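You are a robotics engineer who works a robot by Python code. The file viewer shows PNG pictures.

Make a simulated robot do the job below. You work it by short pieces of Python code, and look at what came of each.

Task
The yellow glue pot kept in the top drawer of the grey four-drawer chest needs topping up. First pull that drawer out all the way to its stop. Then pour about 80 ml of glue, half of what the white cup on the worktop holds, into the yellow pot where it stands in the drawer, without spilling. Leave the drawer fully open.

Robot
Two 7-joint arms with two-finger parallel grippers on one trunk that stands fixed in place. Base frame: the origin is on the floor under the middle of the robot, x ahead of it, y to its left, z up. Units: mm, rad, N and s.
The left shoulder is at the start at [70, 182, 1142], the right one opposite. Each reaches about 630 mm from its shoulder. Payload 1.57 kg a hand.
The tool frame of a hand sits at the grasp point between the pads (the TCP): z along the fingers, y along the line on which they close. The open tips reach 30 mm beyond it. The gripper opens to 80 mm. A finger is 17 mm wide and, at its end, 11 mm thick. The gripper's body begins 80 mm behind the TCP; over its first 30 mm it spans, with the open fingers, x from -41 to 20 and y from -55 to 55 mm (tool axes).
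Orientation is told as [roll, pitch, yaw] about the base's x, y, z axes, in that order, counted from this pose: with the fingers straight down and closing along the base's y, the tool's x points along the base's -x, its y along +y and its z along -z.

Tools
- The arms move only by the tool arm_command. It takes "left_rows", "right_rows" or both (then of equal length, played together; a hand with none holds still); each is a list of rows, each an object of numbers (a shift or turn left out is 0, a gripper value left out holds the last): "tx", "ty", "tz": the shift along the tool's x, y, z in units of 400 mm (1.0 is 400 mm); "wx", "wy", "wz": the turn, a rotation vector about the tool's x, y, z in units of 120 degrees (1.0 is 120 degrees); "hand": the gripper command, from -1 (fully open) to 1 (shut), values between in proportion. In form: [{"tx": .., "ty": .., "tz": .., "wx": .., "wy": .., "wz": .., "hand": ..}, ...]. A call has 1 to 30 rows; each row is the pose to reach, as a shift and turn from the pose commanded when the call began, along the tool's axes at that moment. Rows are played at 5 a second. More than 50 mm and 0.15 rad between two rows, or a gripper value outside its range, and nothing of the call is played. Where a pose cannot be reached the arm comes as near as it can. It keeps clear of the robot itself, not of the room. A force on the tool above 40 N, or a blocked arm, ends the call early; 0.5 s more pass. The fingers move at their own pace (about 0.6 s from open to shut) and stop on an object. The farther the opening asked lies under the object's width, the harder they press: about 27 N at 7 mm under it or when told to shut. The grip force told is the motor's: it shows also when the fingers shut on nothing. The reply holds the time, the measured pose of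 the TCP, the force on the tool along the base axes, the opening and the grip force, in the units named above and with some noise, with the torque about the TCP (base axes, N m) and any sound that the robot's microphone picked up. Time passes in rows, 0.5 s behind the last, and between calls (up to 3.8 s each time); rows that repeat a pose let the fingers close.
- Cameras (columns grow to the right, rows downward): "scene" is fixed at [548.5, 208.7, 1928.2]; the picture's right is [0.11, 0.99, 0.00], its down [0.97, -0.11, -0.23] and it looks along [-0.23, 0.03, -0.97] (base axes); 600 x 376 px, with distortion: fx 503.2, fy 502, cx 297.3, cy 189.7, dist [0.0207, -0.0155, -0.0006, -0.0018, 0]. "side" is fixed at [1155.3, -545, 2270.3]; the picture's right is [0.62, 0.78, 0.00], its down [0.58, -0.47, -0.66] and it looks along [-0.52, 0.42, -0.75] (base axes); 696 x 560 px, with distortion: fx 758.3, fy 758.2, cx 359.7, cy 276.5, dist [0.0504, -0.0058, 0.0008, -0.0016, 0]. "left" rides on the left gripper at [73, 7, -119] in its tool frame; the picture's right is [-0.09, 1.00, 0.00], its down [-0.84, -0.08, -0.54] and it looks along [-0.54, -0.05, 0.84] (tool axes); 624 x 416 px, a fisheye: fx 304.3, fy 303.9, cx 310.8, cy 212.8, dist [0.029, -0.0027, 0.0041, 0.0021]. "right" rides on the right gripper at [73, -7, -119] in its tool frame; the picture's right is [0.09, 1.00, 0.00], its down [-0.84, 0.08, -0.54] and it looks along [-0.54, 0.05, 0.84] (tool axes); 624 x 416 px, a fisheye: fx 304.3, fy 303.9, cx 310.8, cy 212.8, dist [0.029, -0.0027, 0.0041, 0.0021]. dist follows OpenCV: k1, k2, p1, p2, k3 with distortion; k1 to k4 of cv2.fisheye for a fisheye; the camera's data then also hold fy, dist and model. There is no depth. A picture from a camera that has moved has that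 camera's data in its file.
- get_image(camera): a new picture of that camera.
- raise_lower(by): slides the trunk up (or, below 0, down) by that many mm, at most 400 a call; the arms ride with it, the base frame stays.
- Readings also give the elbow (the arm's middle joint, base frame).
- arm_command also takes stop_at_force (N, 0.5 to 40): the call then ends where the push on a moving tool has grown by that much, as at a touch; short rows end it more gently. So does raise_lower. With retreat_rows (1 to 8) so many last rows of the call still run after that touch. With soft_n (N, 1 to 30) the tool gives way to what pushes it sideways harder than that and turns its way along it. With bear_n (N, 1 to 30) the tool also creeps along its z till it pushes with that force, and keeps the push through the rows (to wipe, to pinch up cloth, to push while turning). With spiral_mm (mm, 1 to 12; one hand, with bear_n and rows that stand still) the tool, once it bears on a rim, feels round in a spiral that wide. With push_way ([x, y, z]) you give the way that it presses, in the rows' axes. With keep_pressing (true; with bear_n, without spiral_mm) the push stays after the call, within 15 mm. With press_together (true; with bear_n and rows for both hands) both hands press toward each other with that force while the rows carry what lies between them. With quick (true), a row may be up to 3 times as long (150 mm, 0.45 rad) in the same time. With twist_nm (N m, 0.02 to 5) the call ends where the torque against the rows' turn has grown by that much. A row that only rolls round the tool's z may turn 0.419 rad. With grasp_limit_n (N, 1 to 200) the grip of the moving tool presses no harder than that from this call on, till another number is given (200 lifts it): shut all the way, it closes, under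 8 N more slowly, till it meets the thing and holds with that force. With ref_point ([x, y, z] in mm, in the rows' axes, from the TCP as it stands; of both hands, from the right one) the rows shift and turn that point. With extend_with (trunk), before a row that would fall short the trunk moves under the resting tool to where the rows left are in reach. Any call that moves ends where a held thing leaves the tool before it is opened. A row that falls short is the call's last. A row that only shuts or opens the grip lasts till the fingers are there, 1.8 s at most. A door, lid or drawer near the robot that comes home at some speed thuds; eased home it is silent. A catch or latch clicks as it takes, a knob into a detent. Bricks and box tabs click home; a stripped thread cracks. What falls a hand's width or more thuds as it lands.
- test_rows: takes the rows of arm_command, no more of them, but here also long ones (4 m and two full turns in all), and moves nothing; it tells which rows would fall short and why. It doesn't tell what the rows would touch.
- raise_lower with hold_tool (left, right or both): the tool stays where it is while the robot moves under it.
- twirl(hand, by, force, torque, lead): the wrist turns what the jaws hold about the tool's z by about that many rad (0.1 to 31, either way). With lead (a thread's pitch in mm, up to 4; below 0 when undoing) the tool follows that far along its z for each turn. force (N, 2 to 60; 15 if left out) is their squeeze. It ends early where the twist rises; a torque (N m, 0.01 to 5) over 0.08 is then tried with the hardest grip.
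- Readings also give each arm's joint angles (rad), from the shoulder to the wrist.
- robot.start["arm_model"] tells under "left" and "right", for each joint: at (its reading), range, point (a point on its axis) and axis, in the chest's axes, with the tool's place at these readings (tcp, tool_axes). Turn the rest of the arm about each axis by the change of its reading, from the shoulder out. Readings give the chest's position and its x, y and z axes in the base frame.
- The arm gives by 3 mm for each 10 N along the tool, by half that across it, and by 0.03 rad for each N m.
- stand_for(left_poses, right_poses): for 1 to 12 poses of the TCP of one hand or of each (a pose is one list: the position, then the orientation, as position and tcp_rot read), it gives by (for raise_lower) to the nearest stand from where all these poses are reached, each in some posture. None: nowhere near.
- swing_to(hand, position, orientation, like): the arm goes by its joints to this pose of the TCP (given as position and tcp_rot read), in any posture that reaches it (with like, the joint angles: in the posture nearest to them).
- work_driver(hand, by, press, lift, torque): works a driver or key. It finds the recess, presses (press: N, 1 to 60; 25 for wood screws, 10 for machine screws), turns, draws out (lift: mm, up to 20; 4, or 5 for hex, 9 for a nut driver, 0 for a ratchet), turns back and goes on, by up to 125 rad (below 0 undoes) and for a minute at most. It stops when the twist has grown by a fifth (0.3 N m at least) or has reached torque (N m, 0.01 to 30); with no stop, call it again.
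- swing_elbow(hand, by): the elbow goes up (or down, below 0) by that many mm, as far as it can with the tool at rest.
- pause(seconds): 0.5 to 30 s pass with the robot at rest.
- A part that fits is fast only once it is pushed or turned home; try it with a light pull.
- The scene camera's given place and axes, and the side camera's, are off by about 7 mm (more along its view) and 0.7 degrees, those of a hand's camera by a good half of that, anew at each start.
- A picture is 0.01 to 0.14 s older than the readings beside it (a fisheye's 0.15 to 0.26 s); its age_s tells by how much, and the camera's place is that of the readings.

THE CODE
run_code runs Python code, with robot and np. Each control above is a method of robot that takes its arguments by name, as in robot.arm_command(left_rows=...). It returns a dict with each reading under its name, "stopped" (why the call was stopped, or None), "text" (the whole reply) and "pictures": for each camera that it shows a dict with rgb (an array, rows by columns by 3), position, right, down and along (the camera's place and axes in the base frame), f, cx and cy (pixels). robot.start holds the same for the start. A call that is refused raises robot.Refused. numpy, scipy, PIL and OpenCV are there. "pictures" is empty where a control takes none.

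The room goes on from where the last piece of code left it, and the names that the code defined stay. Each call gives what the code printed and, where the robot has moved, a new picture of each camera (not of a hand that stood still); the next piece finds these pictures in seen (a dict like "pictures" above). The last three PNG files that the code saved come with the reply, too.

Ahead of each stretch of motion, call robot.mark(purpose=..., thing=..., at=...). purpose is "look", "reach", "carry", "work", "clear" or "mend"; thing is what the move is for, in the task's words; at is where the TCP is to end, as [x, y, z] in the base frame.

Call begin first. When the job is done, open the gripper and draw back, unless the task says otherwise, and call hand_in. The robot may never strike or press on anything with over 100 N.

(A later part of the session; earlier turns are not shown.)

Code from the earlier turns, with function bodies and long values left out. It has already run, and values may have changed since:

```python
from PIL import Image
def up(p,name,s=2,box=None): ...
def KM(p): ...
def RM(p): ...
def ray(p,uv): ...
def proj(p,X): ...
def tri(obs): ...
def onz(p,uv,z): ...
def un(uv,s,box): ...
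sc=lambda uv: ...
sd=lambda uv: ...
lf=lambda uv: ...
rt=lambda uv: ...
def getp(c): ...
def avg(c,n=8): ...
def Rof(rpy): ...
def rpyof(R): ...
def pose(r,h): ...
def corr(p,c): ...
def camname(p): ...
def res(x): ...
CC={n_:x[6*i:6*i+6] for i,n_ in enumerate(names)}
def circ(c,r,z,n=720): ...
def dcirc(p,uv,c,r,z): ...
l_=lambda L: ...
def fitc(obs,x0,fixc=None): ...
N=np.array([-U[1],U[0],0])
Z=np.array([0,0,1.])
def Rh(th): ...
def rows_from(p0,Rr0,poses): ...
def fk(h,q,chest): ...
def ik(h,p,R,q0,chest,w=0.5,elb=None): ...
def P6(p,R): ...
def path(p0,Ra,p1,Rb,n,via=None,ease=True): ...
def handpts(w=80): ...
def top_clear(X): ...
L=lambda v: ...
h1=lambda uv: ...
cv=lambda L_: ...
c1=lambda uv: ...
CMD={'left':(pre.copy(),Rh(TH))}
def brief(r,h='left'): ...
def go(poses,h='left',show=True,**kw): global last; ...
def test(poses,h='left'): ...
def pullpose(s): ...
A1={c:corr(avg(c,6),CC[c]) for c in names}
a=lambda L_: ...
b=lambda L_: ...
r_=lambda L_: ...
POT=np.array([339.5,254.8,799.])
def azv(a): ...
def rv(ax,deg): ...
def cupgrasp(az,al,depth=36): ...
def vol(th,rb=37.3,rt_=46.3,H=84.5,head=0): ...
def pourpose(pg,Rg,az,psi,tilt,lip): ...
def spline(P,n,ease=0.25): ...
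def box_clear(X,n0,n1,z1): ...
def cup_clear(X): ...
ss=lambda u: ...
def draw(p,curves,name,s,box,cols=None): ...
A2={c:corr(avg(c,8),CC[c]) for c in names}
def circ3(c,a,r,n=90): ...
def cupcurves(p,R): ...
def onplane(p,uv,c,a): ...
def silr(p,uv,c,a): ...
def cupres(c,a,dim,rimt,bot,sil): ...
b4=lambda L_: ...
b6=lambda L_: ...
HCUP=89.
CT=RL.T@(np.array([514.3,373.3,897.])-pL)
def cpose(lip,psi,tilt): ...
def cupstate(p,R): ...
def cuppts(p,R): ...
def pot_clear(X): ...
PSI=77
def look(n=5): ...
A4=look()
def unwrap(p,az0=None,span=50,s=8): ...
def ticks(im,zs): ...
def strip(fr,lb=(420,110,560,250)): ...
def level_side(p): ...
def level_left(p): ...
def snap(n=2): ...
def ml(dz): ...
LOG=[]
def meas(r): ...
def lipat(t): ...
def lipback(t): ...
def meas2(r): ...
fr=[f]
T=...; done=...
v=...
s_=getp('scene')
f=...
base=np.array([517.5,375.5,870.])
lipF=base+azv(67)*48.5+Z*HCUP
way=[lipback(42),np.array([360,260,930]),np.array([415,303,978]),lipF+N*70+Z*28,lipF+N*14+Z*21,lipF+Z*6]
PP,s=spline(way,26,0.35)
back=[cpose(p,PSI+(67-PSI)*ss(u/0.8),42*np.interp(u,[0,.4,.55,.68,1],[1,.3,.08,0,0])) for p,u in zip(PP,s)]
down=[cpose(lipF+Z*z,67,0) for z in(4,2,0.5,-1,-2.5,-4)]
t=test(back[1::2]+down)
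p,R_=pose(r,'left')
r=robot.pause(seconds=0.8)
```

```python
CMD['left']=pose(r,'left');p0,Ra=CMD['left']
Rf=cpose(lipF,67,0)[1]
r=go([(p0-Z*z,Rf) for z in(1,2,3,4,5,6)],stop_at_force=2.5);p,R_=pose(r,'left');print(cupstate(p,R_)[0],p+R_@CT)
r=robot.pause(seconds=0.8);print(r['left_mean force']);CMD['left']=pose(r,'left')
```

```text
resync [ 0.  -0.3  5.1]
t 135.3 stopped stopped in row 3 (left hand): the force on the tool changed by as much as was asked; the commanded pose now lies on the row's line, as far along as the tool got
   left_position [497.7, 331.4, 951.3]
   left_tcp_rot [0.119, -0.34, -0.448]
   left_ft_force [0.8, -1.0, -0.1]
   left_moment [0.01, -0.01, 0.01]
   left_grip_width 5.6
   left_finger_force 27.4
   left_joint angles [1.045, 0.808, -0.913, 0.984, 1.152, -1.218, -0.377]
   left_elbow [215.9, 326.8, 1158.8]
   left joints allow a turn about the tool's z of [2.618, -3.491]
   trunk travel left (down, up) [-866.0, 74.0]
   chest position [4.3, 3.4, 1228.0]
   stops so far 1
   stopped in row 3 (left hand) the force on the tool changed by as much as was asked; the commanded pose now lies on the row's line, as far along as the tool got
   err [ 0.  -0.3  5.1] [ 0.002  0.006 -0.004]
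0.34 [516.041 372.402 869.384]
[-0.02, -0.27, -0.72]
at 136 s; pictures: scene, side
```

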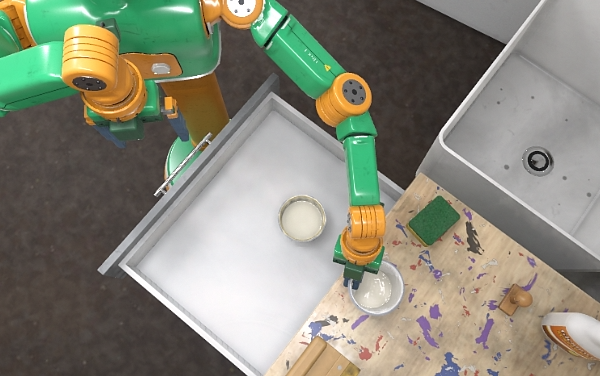

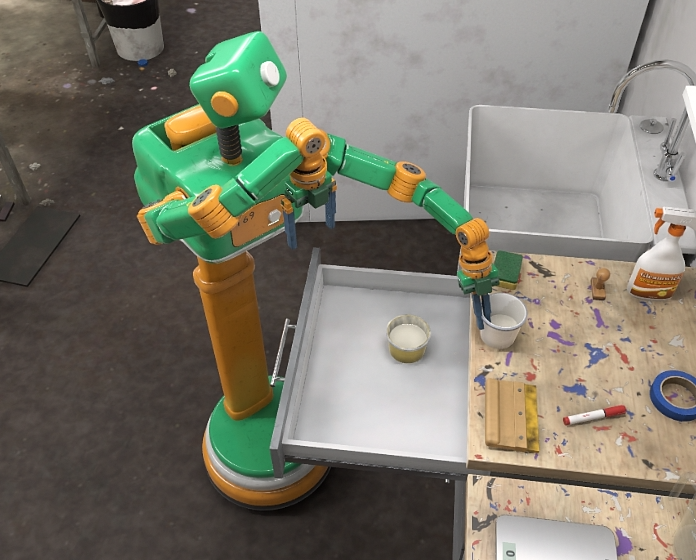

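```python
p0,Ra=CMD['left']
end=np.array([370,345,1075.])
PP,s=spline([p0,p0-Ra[:,2]*35,p0-Ra[:,2]*72,end],12,0.3)
ps=[(p0,Ra,30)]+[(p,Ra,30 if u<0.33 else 80) for p,u in zip(PP,s)]
t=test(ps);print(t);assert t.startswith('every')
robot.mark(purpose='clear',thing='white cup',at=L(end))
r=go(ps)
E=look(6)
print('pot',level_side(A2['side']),level_side(E['side']),ml(level_side(E['side'])-level_side(A2['side'])))
up(np.hstack([A2['scene']['rgb'][60:376,85:425],E['scene']['rgb'][60:376,85:425]]),'a.png',2.6)
up(np.vstack([A1['side']['rgb'][280:400,340:550],E['side']['rgb'][280:400,340:550]]),'b.png',6)
up(E['left'],'c.png',3,(130,0,560,300))
```

```text
every row is in reach
t 143.4 stopped None
   left_position [370.2, 343.7, 1074.5]
   left_tcp_rot [0.12, -0.343, -0.448]
   left_ft_force [-0.3, 0.2, 0.4]
   left_moment [-0.01, -0.02, 0.0]
   left_grip_width 80.1
   left_finger_force 0.0
   left_joint angles [0.948, 1.518, -0.726, 1.899, 1.515, -1.44, -0.058]
   left_elbow [102.7, 398.9, 1225.6]
   left joints allow a turn about the tool's z of [2.793, -2.967]
   trunk travel left (down, up) [-866.0, 74.0]
   chest position [2.9, 2.5, 1228.0]
   stops so far 1
   err [ 0.2 -1.3 -0.5] [ 0.001 -0.004  0.001]
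pot 759.0 771.25 80.98683899698611
at 145 s; pictures: scene, left, side, a.png, b.png, c.png
```

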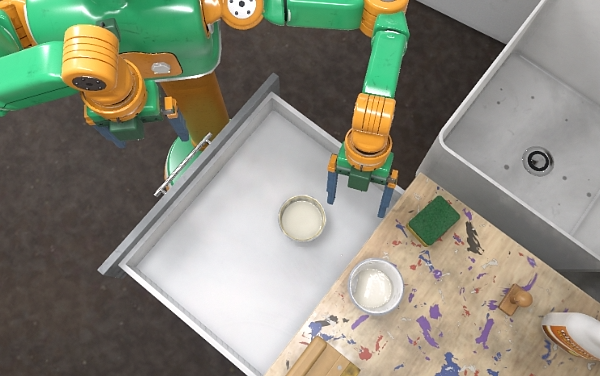

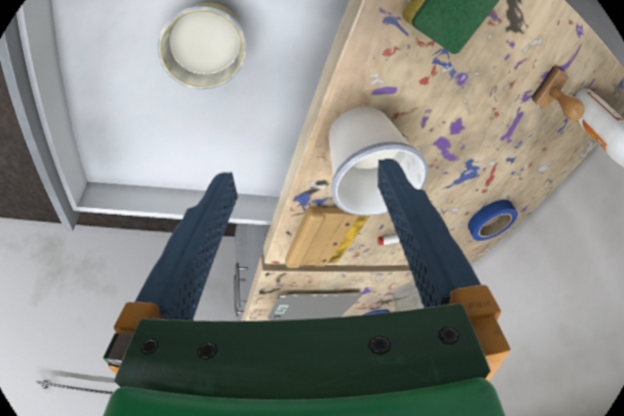

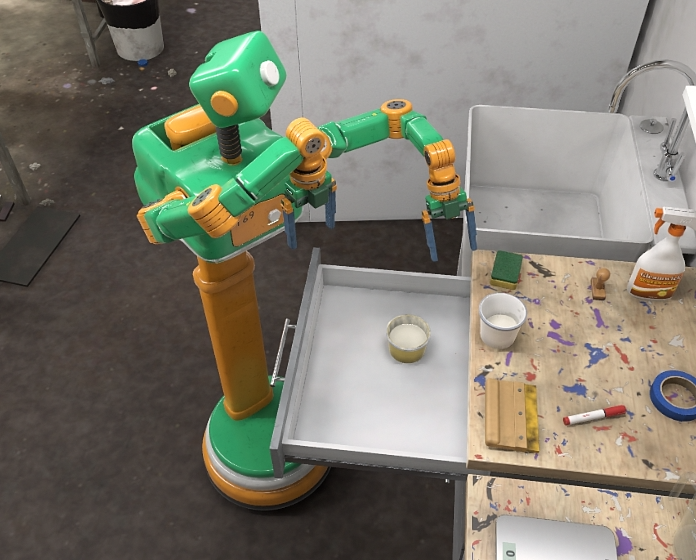

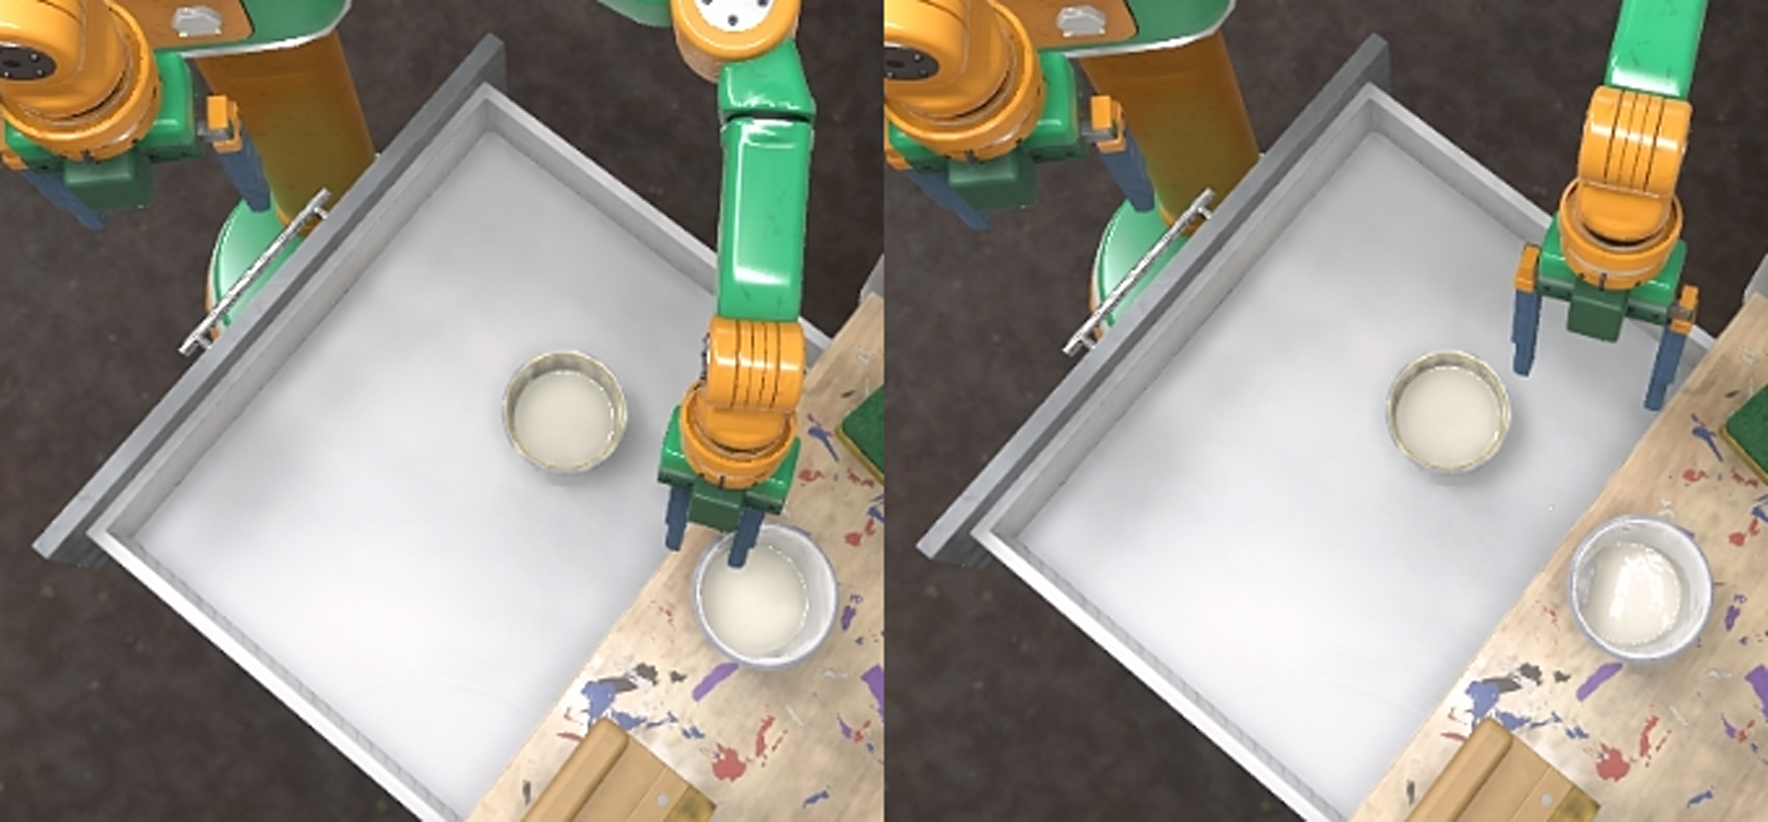

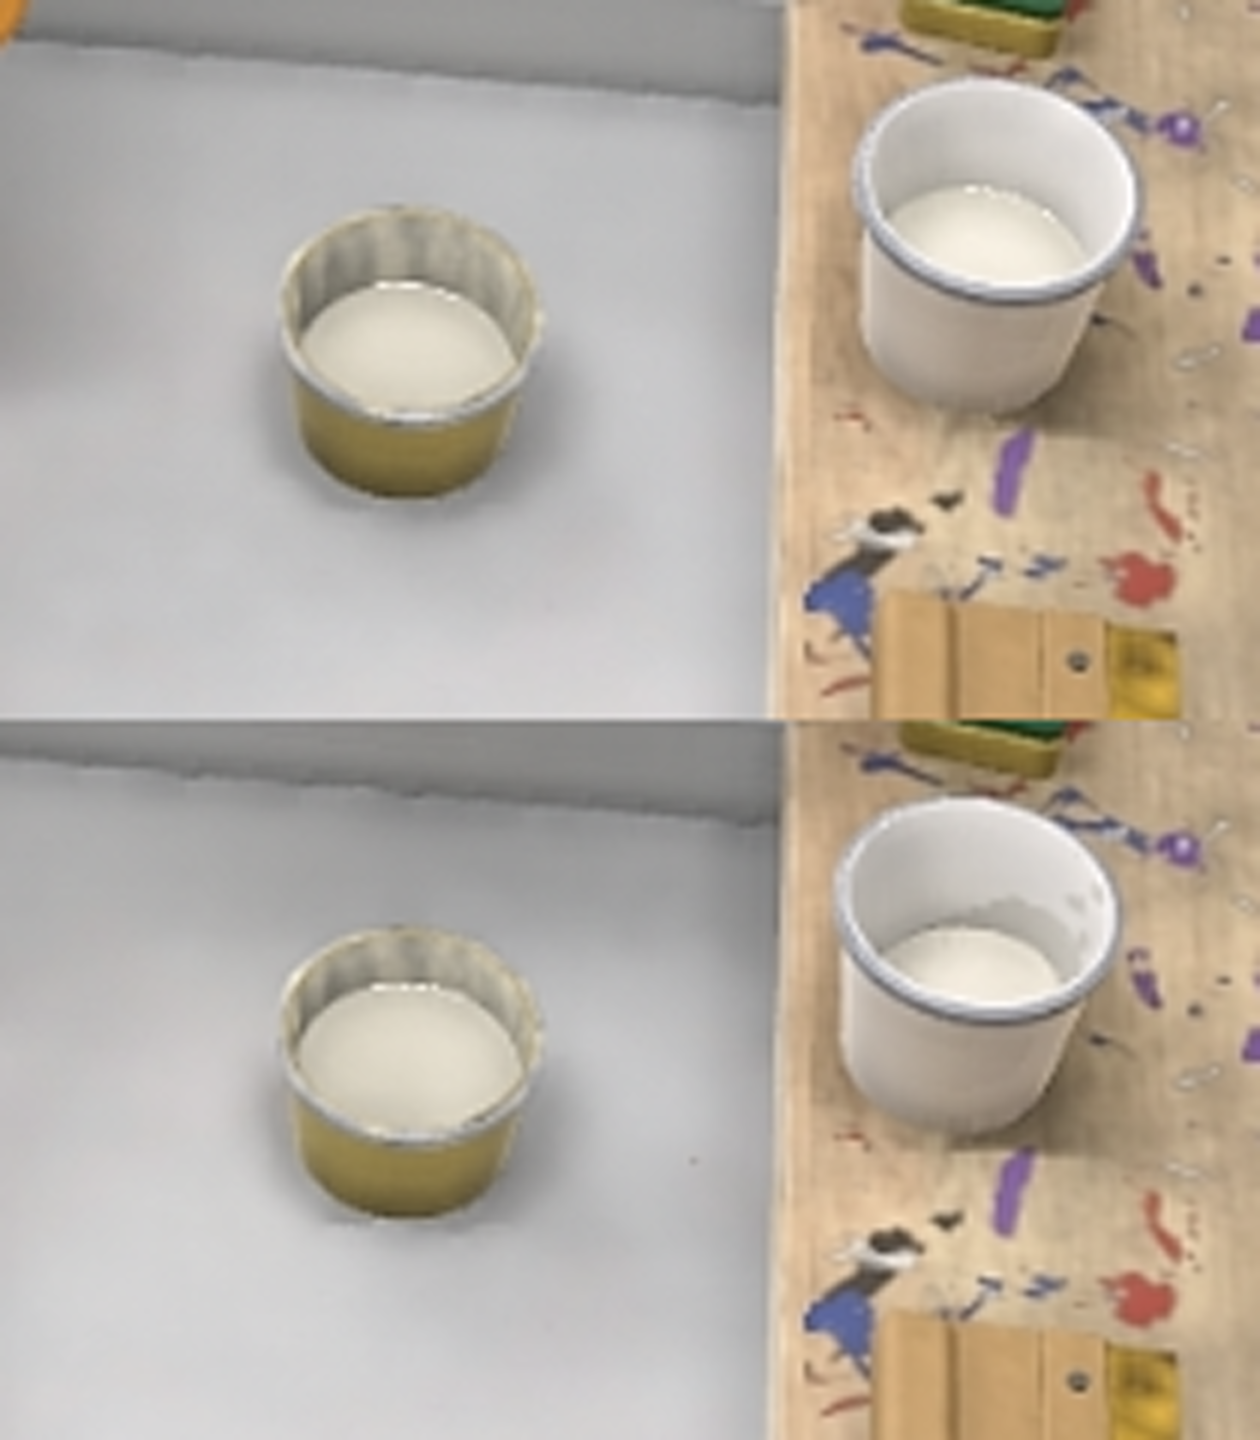

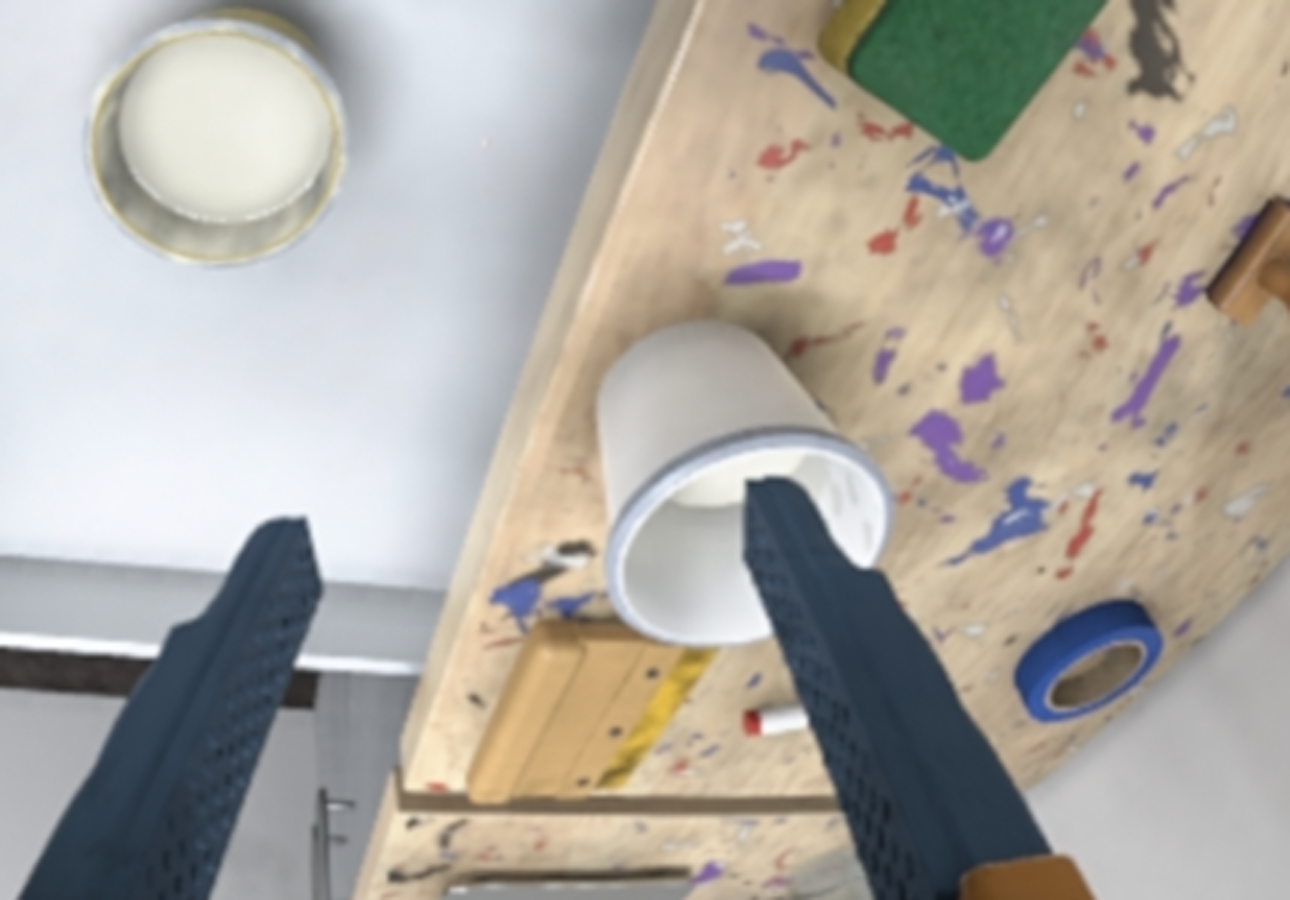

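Request:
hand_in()

```text
Handed in.
```

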